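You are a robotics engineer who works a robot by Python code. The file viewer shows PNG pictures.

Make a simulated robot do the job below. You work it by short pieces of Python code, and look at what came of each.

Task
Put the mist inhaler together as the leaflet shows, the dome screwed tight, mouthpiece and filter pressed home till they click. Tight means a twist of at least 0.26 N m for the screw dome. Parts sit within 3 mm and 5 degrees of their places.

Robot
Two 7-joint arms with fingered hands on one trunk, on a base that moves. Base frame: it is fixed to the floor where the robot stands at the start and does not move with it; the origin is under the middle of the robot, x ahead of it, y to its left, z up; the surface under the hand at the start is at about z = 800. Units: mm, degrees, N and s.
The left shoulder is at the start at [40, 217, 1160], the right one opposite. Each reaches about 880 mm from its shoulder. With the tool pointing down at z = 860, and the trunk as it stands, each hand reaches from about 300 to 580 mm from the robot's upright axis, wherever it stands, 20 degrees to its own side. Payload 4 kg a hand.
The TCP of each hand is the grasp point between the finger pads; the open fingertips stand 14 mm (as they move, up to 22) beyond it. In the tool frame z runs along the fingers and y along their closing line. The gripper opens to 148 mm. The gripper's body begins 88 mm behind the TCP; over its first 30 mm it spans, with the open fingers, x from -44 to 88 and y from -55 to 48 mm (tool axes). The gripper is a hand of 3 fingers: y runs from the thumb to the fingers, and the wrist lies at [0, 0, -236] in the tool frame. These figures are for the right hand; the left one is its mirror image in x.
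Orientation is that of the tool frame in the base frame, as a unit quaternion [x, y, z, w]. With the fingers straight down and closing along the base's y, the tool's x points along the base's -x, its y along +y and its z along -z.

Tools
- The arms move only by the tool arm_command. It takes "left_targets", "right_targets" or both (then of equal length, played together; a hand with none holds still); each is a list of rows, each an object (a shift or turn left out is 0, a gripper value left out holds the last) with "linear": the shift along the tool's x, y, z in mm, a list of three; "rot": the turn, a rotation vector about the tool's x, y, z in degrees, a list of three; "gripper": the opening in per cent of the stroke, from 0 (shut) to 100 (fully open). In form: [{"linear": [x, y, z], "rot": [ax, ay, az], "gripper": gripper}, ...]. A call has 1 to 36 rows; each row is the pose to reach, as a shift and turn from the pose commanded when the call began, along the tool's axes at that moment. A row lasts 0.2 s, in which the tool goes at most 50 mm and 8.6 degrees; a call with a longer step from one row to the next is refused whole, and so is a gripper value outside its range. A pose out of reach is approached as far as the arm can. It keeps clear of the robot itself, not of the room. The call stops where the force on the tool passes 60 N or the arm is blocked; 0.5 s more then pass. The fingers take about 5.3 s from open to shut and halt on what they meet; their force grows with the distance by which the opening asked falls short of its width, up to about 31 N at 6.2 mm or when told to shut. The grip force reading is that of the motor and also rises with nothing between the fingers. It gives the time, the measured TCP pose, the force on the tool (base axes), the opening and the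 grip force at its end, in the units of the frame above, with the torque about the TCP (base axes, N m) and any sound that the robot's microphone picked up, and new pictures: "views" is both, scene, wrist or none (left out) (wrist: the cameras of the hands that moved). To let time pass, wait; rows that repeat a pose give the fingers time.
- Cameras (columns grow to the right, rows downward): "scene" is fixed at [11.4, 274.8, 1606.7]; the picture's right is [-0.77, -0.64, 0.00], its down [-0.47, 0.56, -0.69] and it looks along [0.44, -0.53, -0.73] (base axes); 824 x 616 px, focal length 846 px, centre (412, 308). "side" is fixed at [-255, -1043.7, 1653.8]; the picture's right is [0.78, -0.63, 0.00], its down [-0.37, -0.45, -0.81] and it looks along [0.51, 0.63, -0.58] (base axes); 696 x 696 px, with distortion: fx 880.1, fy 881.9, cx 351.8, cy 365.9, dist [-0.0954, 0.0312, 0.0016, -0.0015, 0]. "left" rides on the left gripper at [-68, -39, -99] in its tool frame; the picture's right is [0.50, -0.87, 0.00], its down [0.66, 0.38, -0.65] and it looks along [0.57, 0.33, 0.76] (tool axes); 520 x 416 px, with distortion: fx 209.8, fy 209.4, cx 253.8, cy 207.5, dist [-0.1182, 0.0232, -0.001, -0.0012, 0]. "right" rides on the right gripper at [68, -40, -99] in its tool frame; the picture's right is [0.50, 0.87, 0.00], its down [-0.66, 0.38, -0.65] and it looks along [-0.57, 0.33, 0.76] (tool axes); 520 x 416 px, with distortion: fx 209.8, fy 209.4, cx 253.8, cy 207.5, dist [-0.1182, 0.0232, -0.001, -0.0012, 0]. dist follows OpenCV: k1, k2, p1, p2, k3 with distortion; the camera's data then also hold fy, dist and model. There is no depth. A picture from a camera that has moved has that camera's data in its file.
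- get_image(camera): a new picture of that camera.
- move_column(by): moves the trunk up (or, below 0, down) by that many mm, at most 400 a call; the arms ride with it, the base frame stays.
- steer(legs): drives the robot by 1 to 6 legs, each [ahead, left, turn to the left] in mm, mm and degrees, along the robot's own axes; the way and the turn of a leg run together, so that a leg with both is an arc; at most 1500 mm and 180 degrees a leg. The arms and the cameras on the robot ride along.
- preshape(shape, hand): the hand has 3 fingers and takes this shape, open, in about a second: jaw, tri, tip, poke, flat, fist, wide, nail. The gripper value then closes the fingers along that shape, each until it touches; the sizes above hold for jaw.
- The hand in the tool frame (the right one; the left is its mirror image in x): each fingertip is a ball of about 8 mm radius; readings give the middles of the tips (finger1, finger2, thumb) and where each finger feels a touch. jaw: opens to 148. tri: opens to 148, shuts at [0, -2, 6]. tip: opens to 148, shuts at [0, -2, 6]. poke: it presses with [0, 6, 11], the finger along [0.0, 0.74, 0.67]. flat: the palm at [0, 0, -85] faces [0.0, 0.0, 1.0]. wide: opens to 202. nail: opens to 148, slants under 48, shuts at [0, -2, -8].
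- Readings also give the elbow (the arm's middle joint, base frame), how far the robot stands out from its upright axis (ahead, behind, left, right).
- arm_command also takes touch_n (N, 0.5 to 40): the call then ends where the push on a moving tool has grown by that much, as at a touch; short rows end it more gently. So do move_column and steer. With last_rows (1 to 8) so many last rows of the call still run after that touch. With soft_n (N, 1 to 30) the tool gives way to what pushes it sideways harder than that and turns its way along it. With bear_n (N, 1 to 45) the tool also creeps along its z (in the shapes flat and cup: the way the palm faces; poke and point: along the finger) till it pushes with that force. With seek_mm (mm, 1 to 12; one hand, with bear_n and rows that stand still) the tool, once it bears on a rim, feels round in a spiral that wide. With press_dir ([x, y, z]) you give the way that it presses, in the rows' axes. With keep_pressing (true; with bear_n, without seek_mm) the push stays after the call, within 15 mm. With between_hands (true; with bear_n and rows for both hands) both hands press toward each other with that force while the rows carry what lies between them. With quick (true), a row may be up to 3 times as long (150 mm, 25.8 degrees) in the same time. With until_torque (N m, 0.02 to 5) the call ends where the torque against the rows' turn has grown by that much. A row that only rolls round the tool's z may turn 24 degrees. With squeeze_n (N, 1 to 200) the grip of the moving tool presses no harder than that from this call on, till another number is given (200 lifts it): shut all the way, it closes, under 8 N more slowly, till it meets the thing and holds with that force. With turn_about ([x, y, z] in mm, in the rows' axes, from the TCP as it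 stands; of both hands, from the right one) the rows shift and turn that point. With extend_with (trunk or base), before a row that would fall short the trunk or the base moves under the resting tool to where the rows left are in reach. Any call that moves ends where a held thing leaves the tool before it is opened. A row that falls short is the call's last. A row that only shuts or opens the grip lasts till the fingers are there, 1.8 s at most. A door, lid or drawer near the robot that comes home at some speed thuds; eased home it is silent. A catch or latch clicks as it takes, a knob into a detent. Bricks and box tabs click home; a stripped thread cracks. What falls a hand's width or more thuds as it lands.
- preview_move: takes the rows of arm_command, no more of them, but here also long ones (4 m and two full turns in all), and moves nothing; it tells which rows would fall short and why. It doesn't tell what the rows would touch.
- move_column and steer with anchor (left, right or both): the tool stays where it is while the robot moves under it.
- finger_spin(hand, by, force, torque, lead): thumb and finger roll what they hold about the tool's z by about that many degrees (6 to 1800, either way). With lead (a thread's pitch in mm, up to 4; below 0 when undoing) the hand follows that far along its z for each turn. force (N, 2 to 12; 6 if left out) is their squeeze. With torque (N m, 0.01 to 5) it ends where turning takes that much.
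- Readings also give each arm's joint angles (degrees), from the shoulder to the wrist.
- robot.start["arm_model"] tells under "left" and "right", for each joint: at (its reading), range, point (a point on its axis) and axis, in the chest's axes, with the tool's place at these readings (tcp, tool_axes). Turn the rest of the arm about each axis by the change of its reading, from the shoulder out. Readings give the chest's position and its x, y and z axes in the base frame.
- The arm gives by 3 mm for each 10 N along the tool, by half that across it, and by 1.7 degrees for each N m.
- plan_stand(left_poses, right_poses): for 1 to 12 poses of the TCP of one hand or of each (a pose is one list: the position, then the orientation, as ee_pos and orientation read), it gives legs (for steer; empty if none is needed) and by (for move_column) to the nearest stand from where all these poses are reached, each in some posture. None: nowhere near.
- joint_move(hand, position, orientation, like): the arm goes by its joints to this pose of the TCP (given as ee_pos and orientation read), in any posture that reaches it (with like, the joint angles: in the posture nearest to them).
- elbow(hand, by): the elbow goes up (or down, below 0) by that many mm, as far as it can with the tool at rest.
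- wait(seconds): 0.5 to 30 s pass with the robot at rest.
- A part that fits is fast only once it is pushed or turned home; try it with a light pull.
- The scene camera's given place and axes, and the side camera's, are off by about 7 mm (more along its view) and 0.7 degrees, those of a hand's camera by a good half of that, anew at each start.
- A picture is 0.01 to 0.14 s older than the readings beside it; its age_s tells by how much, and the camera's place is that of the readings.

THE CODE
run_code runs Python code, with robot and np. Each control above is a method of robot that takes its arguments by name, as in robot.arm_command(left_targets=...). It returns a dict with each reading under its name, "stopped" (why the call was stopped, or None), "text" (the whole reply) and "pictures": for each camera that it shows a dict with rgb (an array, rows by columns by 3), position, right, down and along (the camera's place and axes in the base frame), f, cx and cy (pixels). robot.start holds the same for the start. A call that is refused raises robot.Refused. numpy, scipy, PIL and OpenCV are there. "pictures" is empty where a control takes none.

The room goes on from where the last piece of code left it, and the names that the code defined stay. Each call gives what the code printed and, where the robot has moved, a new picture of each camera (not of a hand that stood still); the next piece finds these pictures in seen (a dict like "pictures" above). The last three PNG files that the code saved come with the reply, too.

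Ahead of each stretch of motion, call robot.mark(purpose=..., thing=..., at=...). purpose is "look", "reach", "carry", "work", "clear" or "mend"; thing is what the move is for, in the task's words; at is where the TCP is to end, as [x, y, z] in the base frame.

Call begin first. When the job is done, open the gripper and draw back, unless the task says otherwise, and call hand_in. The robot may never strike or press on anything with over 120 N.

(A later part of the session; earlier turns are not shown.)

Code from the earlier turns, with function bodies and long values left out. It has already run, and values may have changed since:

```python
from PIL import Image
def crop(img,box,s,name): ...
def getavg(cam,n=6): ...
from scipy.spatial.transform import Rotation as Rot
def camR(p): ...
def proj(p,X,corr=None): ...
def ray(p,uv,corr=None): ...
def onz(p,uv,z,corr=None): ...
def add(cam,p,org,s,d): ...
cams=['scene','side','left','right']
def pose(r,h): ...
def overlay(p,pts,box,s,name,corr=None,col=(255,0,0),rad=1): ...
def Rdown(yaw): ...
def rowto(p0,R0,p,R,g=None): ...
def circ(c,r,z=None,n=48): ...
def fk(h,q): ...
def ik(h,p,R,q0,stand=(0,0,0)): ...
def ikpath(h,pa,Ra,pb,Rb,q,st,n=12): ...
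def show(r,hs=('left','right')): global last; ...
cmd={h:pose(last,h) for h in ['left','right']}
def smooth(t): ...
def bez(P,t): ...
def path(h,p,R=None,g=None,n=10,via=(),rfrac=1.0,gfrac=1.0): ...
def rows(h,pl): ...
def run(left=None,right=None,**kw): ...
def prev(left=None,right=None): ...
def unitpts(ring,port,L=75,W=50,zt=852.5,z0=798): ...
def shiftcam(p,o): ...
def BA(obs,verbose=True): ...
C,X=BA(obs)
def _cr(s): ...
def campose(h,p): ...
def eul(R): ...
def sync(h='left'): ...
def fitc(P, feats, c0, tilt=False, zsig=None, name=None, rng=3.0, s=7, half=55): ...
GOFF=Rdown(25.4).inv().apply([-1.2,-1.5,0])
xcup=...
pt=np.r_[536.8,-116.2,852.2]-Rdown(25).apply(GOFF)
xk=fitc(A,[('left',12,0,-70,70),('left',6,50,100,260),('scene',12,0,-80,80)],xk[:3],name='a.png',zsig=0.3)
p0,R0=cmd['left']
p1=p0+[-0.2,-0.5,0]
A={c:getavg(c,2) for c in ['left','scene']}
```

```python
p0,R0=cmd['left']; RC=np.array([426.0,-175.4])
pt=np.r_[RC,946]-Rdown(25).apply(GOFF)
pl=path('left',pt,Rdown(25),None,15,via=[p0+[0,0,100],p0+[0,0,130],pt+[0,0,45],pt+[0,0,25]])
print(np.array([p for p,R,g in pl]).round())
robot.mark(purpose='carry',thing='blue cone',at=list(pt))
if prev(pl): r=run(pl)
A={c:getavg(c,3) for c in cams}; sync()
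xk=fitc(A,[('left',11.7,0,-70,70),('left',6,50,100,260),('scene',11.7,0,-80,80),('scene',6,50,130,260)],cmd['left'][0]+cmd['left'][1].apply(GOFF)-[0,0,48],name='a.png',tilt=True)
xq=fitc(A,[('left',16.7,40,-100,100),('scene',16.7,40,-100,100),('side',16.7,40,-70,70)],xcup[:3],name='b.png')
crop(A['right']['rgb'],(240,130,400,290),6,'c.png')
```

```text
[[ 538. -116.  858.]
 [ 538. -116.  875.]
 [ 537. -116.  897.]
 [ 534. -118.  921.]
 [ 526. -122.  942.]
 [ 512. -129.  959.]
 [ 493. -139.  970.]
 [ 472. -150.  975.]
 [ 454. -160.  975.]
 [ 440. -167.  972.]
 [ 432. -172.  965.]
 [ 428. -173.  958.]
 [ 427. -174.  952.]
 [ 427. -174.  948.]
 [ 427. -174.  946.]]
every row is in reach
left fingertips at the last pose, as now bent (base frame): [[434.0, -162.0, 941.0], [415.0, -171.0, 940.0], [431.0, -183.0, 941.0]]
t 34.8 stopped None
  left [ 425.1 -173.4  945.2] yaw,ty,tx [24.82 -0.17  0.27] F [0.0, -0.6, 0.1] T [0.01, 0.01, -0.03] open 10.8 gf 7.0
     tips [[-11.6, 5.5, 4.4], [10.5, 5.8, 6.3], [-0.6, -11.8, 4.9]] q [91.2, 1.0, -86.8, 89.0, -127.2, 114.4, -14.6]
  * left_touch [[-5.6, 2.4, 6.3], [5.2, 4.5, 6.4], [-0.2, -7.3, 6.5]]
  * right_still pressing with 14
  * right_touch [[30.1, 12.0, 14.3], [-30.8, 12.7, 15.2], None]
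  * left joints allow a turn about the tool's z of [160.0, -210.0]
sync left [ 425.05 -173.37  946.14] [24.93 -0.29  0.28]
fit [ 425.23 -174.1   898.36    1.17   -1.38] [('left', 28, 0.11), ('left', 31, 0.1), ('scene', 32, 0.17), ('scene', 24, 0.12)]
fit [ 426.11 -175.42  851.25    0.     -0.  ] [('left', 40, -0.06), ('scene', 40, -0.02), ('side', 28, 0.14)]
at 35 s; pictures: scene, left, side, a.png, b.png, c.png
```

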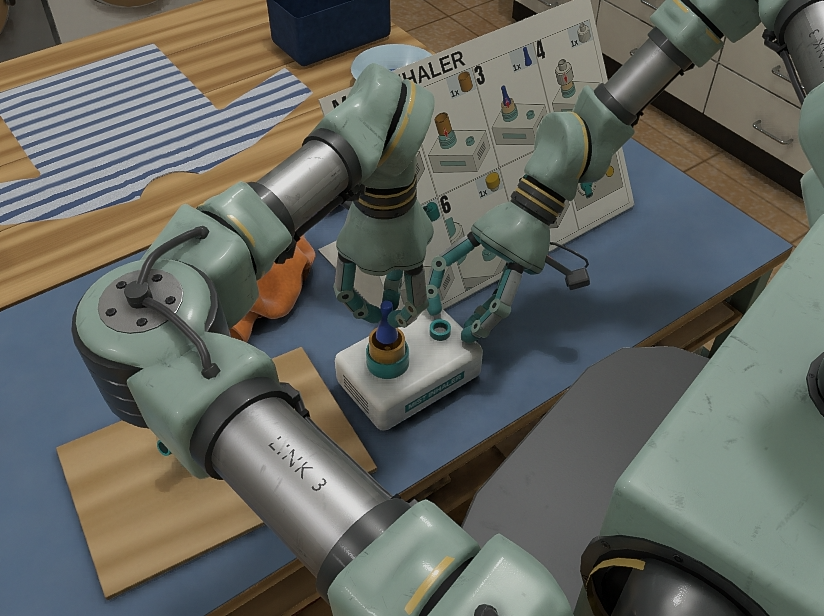

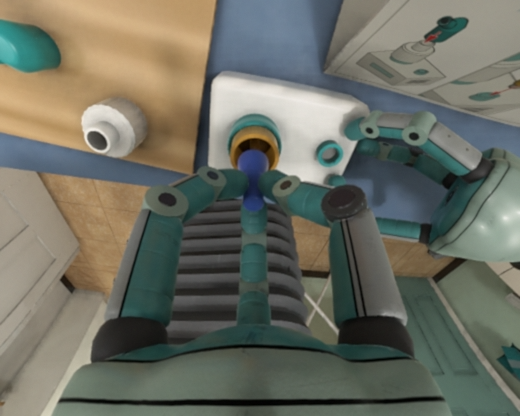

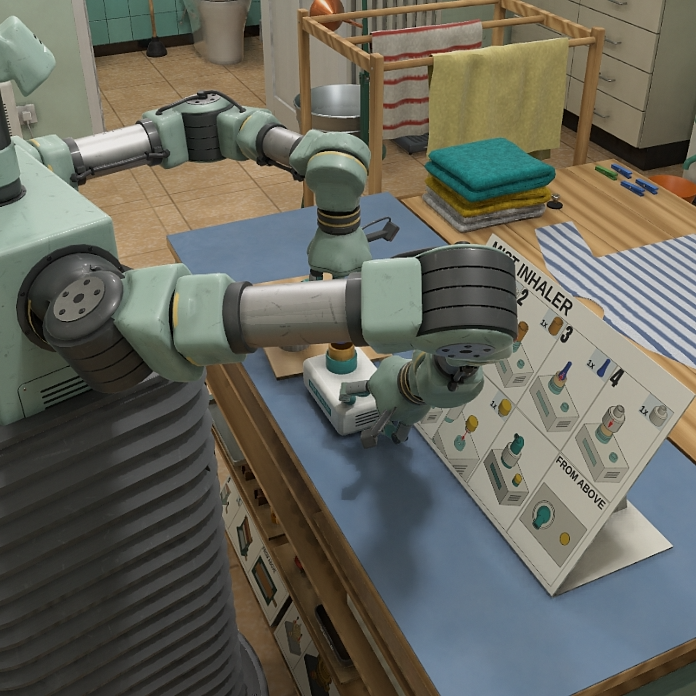

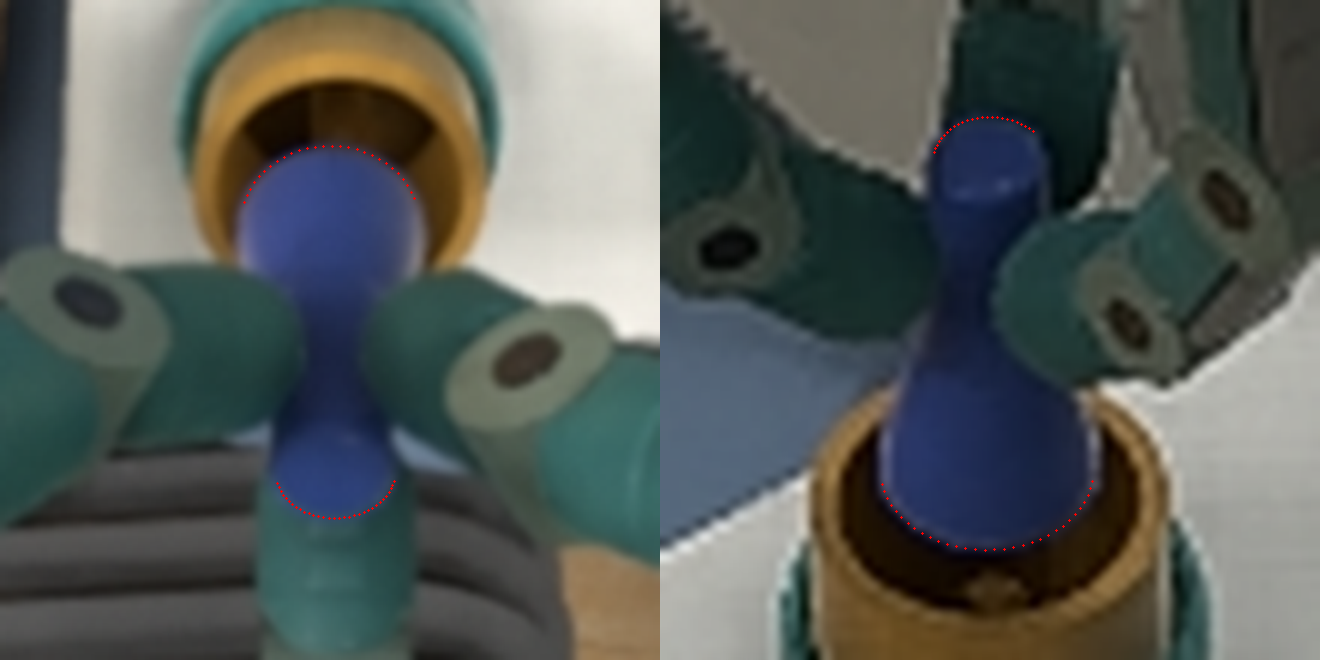

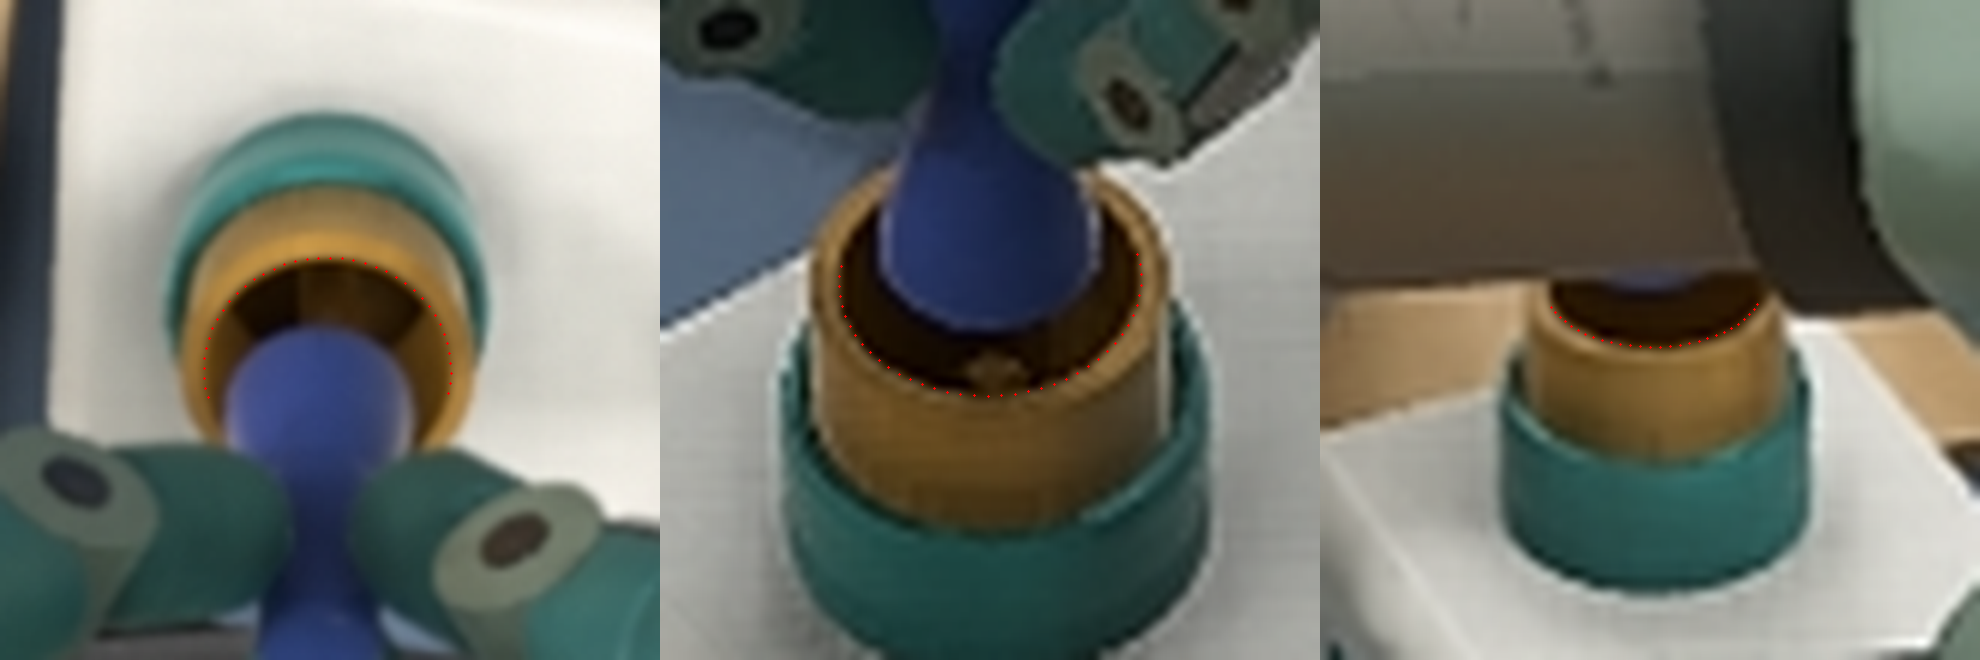

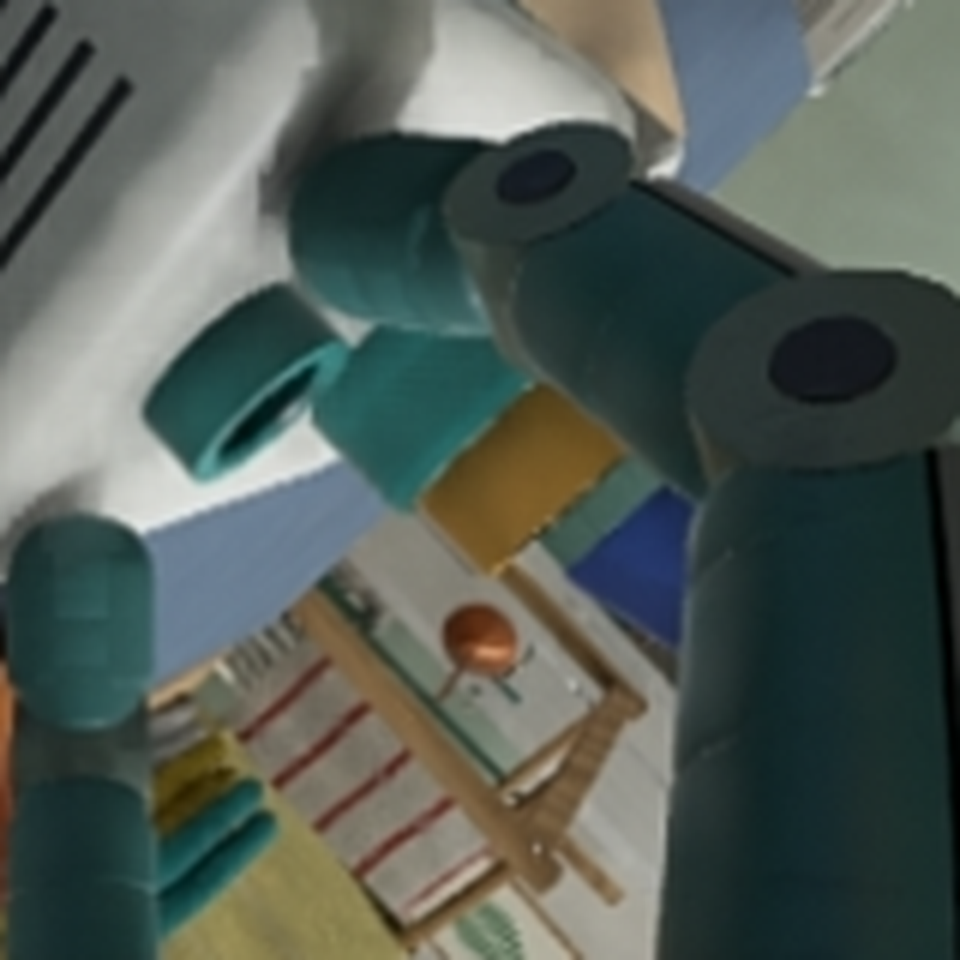

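```python
def aim(xobj,tgt,k=1.0,dyaw=0):
    p0,R0=cmd['left']; dR=Rot.from_euler('z',dyaw,degrees=True)*Rot.from_rotvec(-k*np.radians([xobj[3],xobj[4],0]))
    return np.array(tgt,float)+dR.apply(p0-xobj[:3]), dR*R0
pt,Rt=aim(xk,np.r_[xq[:2],879],0.7)
robot.mark(purpose='carry',thing='blue cone',at=list(pt-[0,0,24]))
r=run(path('left',pt,Rt,None,5,via=[pt+[0,0,10]]))
A={c:getavg(c,3) for c in cams[:3]}; sync()
xk=fitc(A,[('left',6,50,100,260),('scene',6,50,100,260)],cmd['left'][0]+cmd['left'][1].apply(GOFF)-[0,0,48],name='a.png')
xq=fitc(A,[('left',16.7,40,40,90),('left',16.7,40,-90,-40),('scene',16.7,40,-100,40),('side',16.7,40,-70,70)],xcup[:3],name='b.png')
```

```text
t 36.2 stopped None
  left [ 428.3 -171.8  927.1] yaw,ty,tx [24.96  0.87 -0.31] F [0.2, -0.2, -0.4] T [0.05, 0.0, -0.01] open 10.8 gf 6.7
     tips [[-11.6, 5.5, 4.4], [10.5, 5.8, 6.3], [-0.6, -11.8, 4.9]] q [89.0, 1.3, -87.4, 88.0, -127.3, 112.5, -15.1]
  * left_touch [[-5.4, 2.4, 5.4], [4.7, 4.2, 5.9], [0.6, -6.9, 5.9]]
  * right_still pressing with 14
  * right_touch [[30.0, 11.2, 14.9], [-29.1, 12.2, 13.8], None]
  * left joints allow a turn about the tool's z of [160.0, -210.0]
sync left [ 427.98 -174.57  926.73] [24.95  0.63 -0.34]
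fit [ 426.99 -175.89  878.93    0.      0.  ] [('left', 32, 0.09), ('scene', 29, -0.5)]
fit [ 426.4  -176.29  850.99   -0.      0.  ] [('left', 8, -1.0), ('left', 9, 0.41), ('scene', 28, 0.35), ('side', 28, -0.22)]
at 36 s; pictures: scene, left, side, a.png, b.png
```

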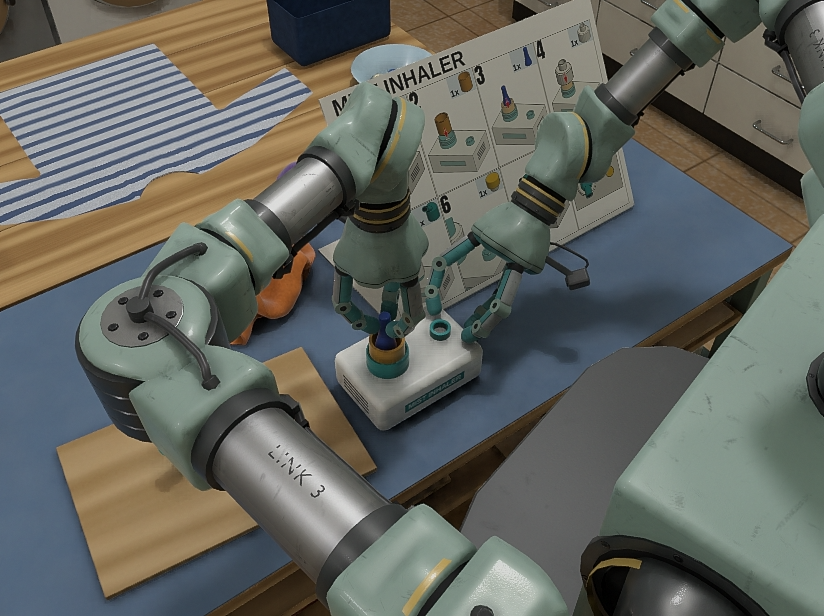

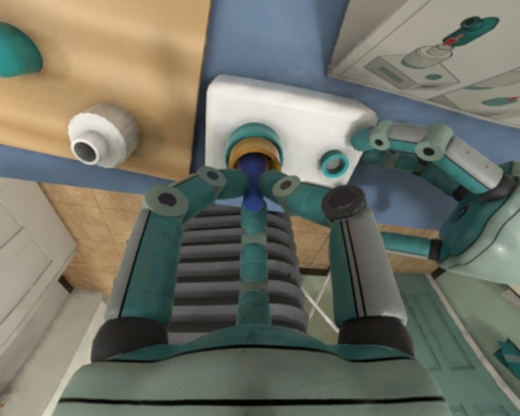

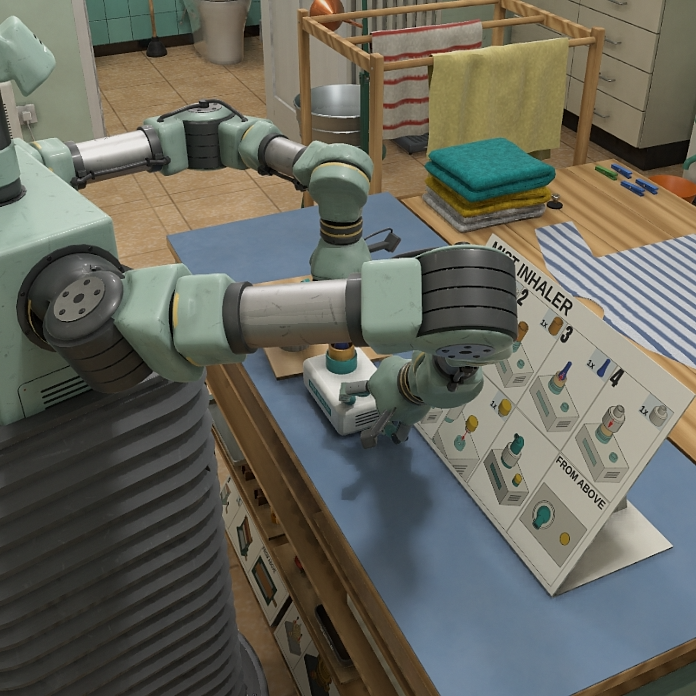

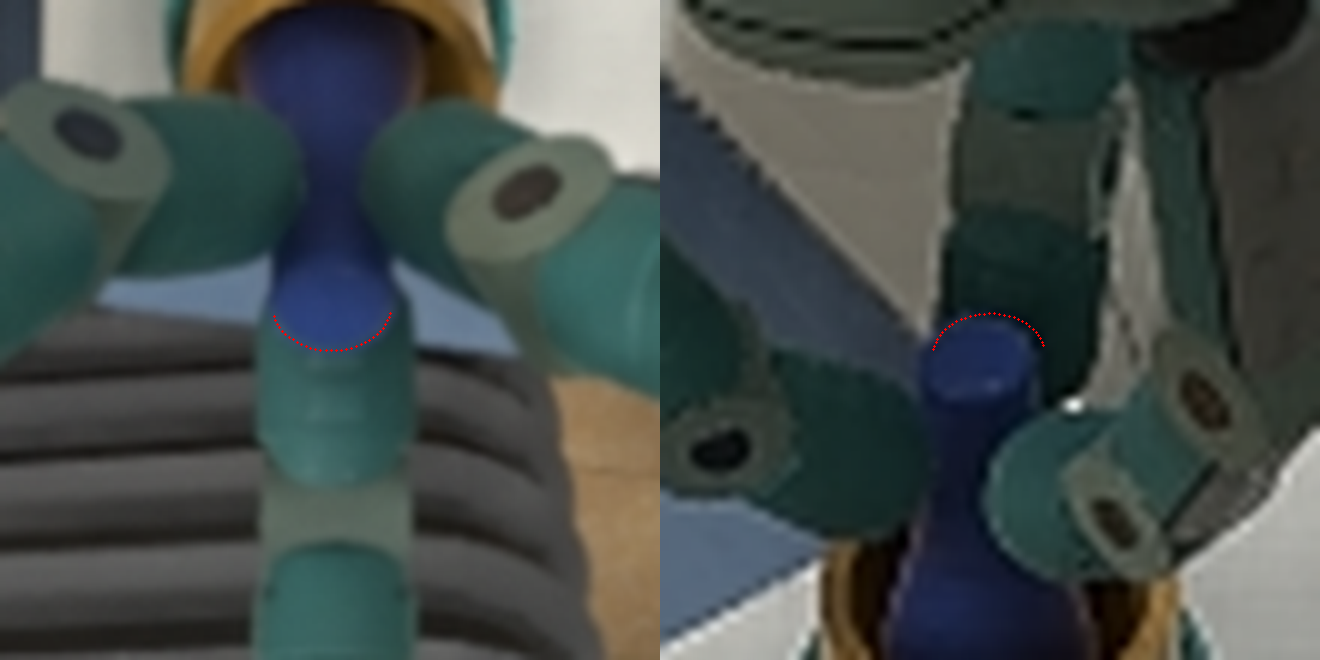

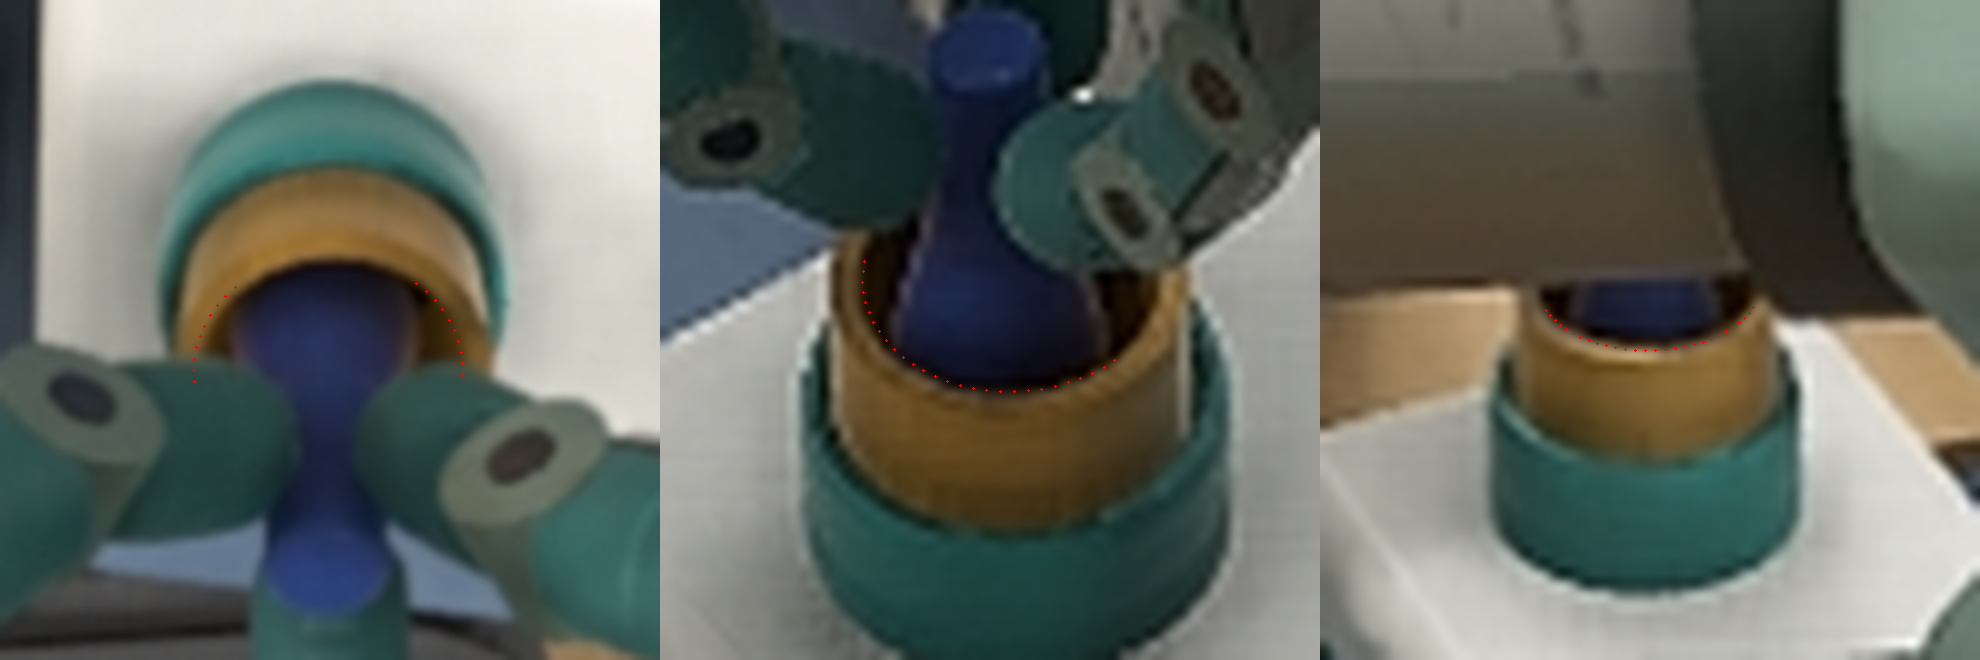

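```python
p0,R0=cmd['left']; d=np.array([-1.0,-1.0,0])
pl=[(p0+d*min(1,z/2)-[0,0,z],R0,None) for z in [1.5,3,4.5,6,8,10,12.5,15,17.5,20,22,23.5,25,26.5,28]]
r=run(pl,touch_n=3)
A={c:getavg(c,3) for c in cams}; sync()
def trio(A,c,name='a.png',cs=('left','scene','side')):
    out=[]
    for k in cs:
        m=proj(A[k],c,C[k])[0].round().astype(int); hh=55 if k in('left','right') else 36
        out.append(np.array(Image.fromarray(A[k]['rgb']).crop((m[0]-hh,m[1]-hh,m[0]+hh,m[1]+hh)).resize((660,660),Image.LANCZOS)))
    Image.fromarray(np.hstack(out)).save(name)
trio(A,np.r_[RC,890])
```

```text
t 39.3 stopped stopped in row 13 (left hand): the force on the tool changed by as much as was asked; the commanded pose now lies on the row's line, as far along as the tool got
  left [ 426.3 -173.6  905.7] yaw,ty,tx [24.96  0.87 -0.31] F [-1.2, 0.6, 0.9] T [0.0, 0.0, 0.0] open 10.8 gf 7.3
     tips [[-11.6, 5.5, 4.4], [10.5, 5.0, 5.1], [-0.6, -11.8, 4.9]] q [87.0, 1.1, -88.5, 88.0, -128.4, 110.8, -13.9]
  * left_touch [[-8.2, 4.4, 6.4], [6.3, 3.9, 5.7], [0.0, -7.6, 5.6]]
  * right_still pressing with 14
  * right_touch [[30.2, 12.3, 14.9], [-30.1, 11.5, 15.5], None]
  * left joints allow a turn about the tool's z of [160.0, -210.0]
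  * stopped in row 13 (left hand) the force on the tool changed by as much as was asked; the commanded pose now lies on the row's line, as far along as the tool got
sync left [ 427.3  -174.85  907.57] [24.9   0.73 -0.43]
at 39 s; pictures: scene, left, side, a.png
```

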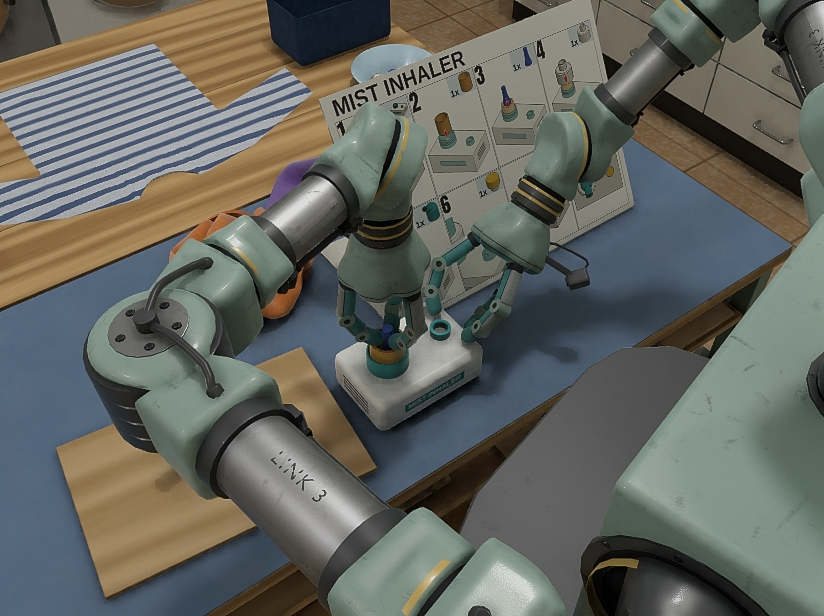

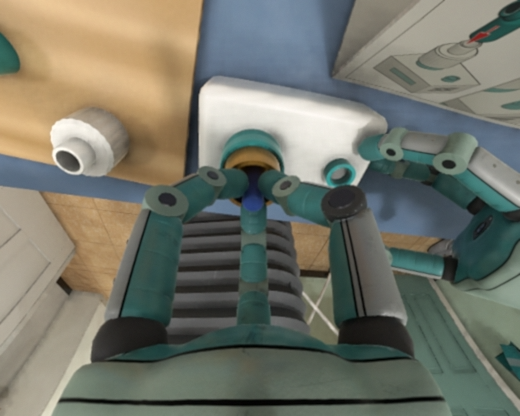

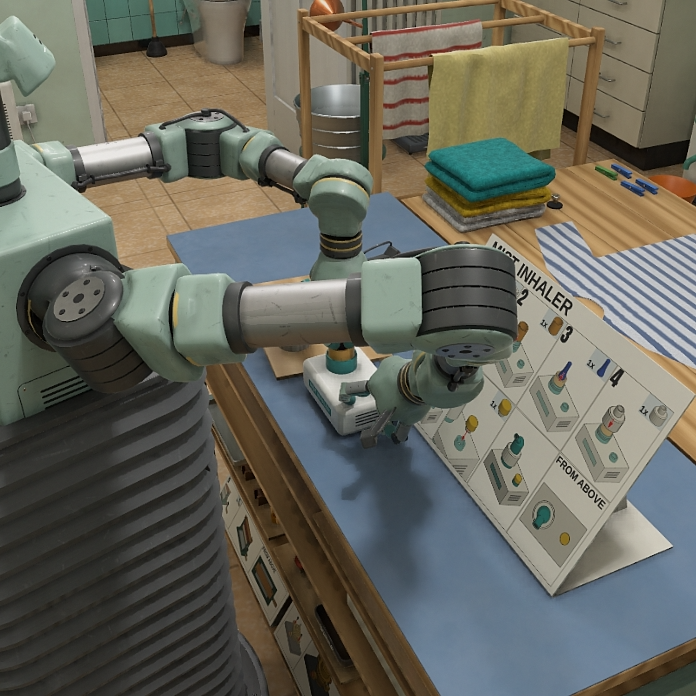

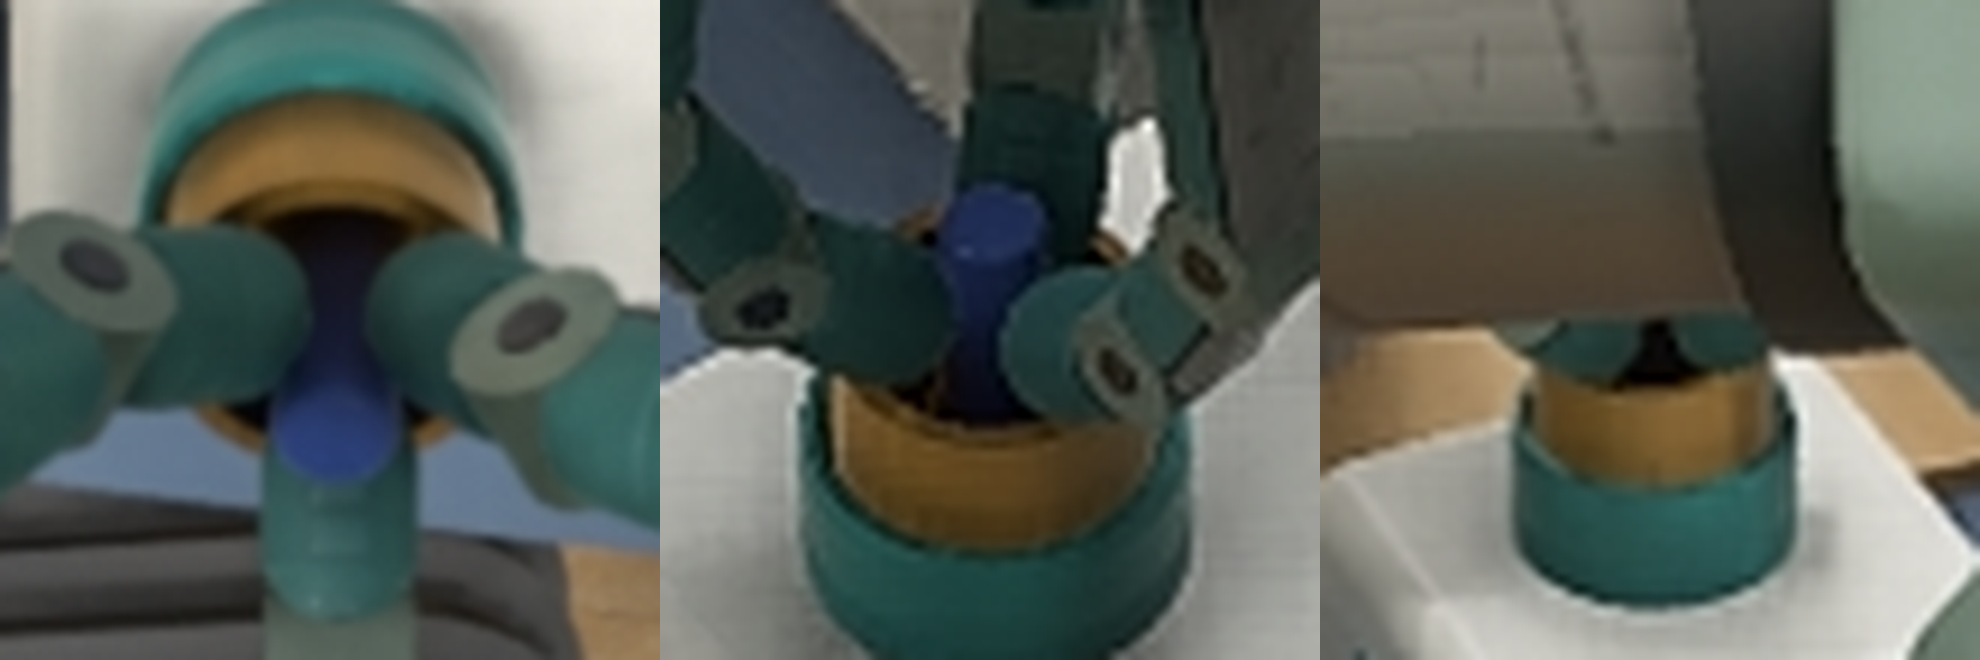

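```python
p0,R0=cmd['left']
robot.mark(purpose='clear',thing='blue cone',at=list(p0+[0,0,1.5]))
r=run([(p0+[0,0,1],R0,14),(p0+[0,0,1.5],R0,14)],squeeze_n=200)
A={c:getavg(c,2) for c in cams[:3]}; sync(); trio(A,np.r_[RC,890])
xk=fitc(A,[('left',6,0,100,260),('scene',6,0,100,260)],np.r_[RC,905.5],name='b.png')
```

```text
t 40.4 stopped None
  left [ 426.4 -175.6  908.9] yaw,ty,tx [24.96  0.76 -0.29] F [0.3, 0.7, 0.8] T [0.01, 0.03, 0.01] open 21.1 gf 0.0
     tips [[-15.4, 8.4, 5.4], [13.4, 7.8, 5.5], [1.2, -16.0, 4.5]] q [87.2, 1.1, -88.5, 88.0, -128.3, 110.9, -14.0]
  * left_touch [[-13.8, 10.0, 12.7], [15.3, 6.0, 14.2], [5.3, -16.7, 14.2]]
  * right_still pressing with 14
  * right_touch [[29.5, 12.4, 14.7], [-29.2, 12.4, 14.8], None]
  * left joints allow a turn about the tool's z of [160.0, -210.0]
sync left [ 426.74 -176.37  909.28] [24.9   0.59 -0.37]
fit [ 425.69 -177.44  904.66   -0.      0.  ] [('left', 30, 0.09), ('scene', 32, -0.54)]
at 40 s; pictures: scene, left, side, a.png, b.png
```

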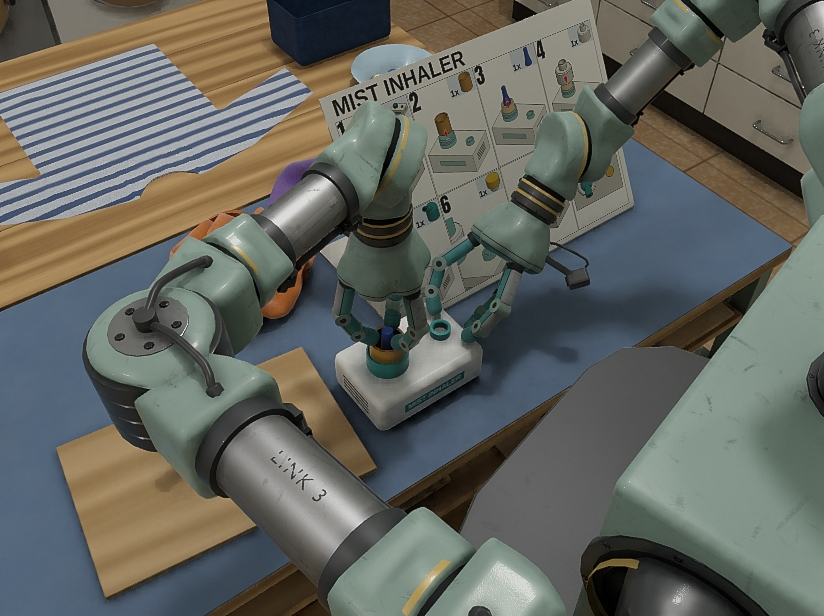

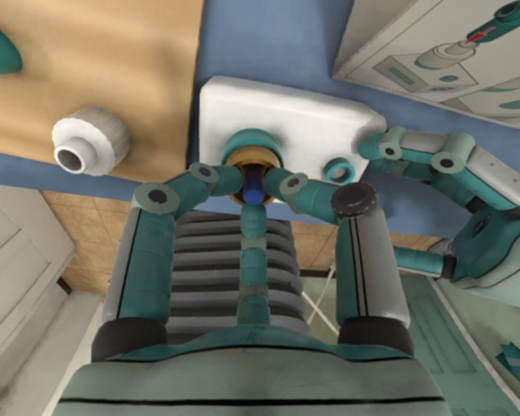

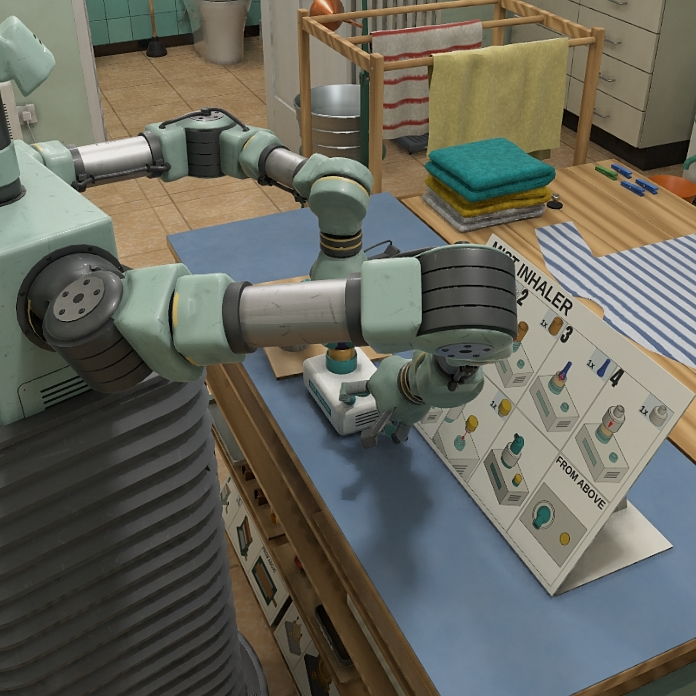

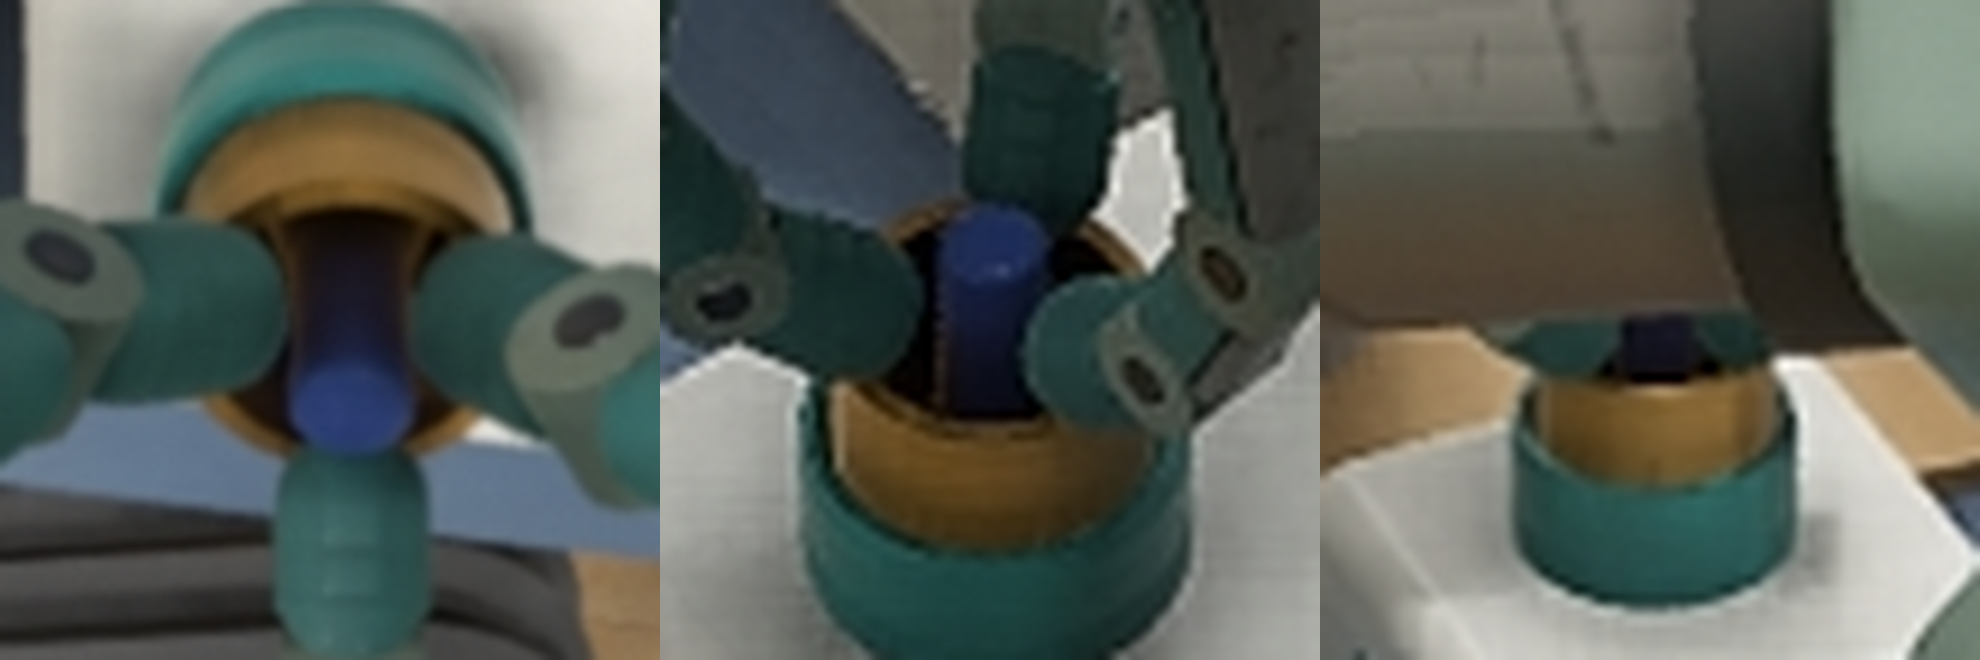

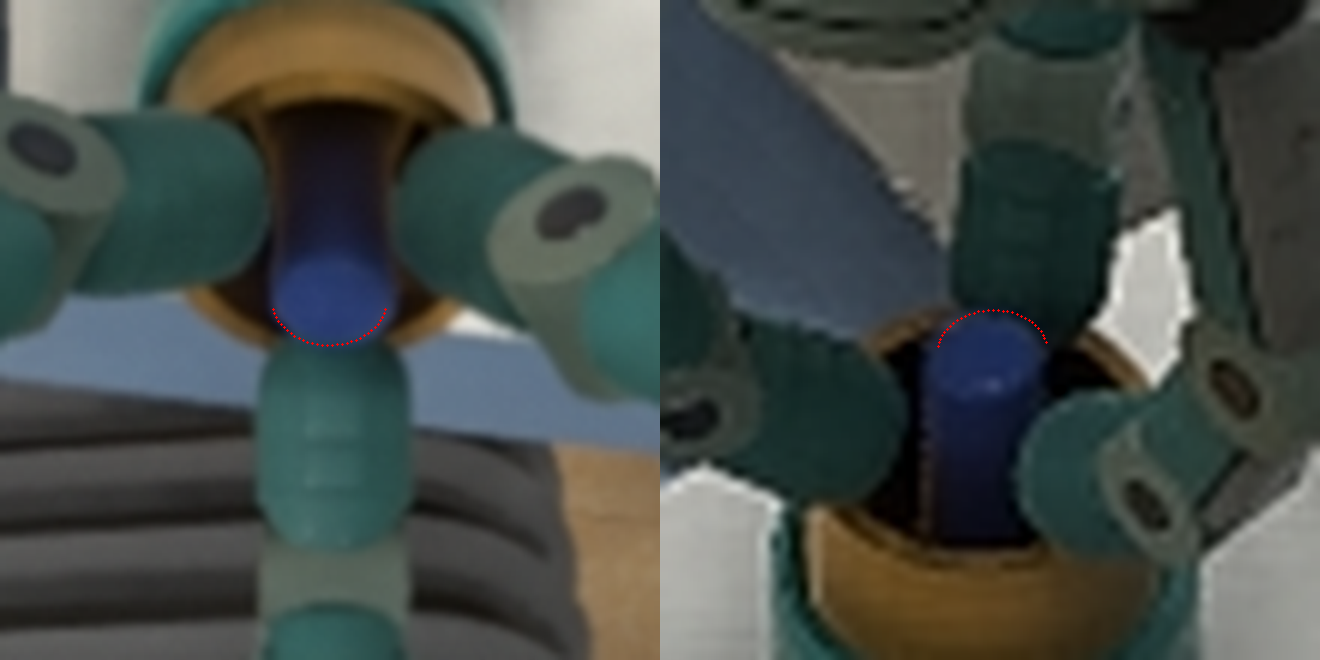

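```python
p0,R0=cmd['left']; Rt=Rdown(110)
pt=np.r_[X['dome'][:2],858]-Rt.apply(GOFF)
n=19
pl=path('left',pt,Rt,None,n,via=[p0+[0,0,50],p0+[0,0,55],pt+[0,0,95],pt+[0,0,50]])
gs=np.interp(range(n),[0,2,13],[14,14,51]); fr=np.interp(range(n),[0,2,3,5,14,16,17],[0,0,.03,.15,.89,.98,1])
rv=(R0.inv()*Rt).as_rotvec()
pl=[(p,R0*Rot.from_rotvec(rv*f),g) for (p,R,_),g,f in zip(pl,gs,fr)]
print(np.array([np.r_[p,eul(R)[0],g] for p,R,g in pl]).round())
robot.mark(purpose='reach',thing='screw dome',at=list(pt-[0,0,28]))
if prev(pl): r=run(pl)
A={c:getavg(c,3) for c in cams}; sync()
trio(A,np.r_[RC,890],cs=('right','scene','side'))
xd=fitc(A,[('left',29,0,-40,40),('left',10.5,55,-180,180),('scene',10.5,55,-180,180)],X['dome']-[0,0,55],name='b.png',half=75)
print('grip axis',cmd['left'][0]+cmd['left'][1].apply(GOFF))
```

```text
[[ 427. -176.  911.   25.   14.]
 [ 427. -176.  917.   25.   14.]
 [ 427. -176.  924.   25.   14.]
 [ 427. -174.  932.   27.   17.]
 [ 427. -170.  940.   33.   21.]
 [ 428. -162.  946.   38.   24.]
 [ 430. -149.  950.   45.   27.]
 [ 432. -131.  951.   52.   31.]
 [ 434. -110.  949.   59.   34.]
 [ 437.  -87.  943.   66.   38.]
 [ 439.  -65.  934.   73.   41.]
 [ 441.  -47.  924.   80.   44.]
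 [ 442.  -34.  911.   87.   48.]
 [ 443.  -26.  898.   94.   51.]
 [ 444.  -22.  886.  101.   51.]
 [ 444.  -20.  874.  104.   51.]
 [ 444.  -20.  866.  108.   51.]
 [ 444.  -20.  860.  110.   51.]
 [ 444.  -20.  858.  110.   51.]]
every row is in reach
left fingertips at the last pose, as now bent (base frame): [[431.0, -6.0, 850.0], [441.0, -34.0, 851.0], [459.0, -13.0, 850.0]]
t 44.8 stopped None
  left [443.5 -17.7 855.1] yaw,ty,tx [109.79   0.52  -0.34] F [0.7, 0.4, 0.2] T [0.01, 0.0, -0.04] open 74.5 gf 0.0
     tips [[-39.0, 23.1, 5.6], [40.0, 24.3, 5.9], [0.4, -45.9, 5.8]] q [73.2, 23.6, -78.6, 102.8, -144.8, 120.2, 55.8]
  * right_still pressing with 14
  * right_touch [[30.8, 12.3, 15.1], [-30.8, 12.1, 15.3], None]
  * left joints allow a turn about the tool's z of [250.0, -130.0]
sync left [442.86 -17.6  854.62] [109.8    0.53  -0.28]
fit [446.28 -21.88 800.65   0.    -0.  ] [('left', 16, 0.62), ('left', 72, -0.07), ('scene', 43, 0.07)]
grip axis [444.23 -18.94 854.61]
at 45 s; pictures: scene, left, side, a.png, b.png
```

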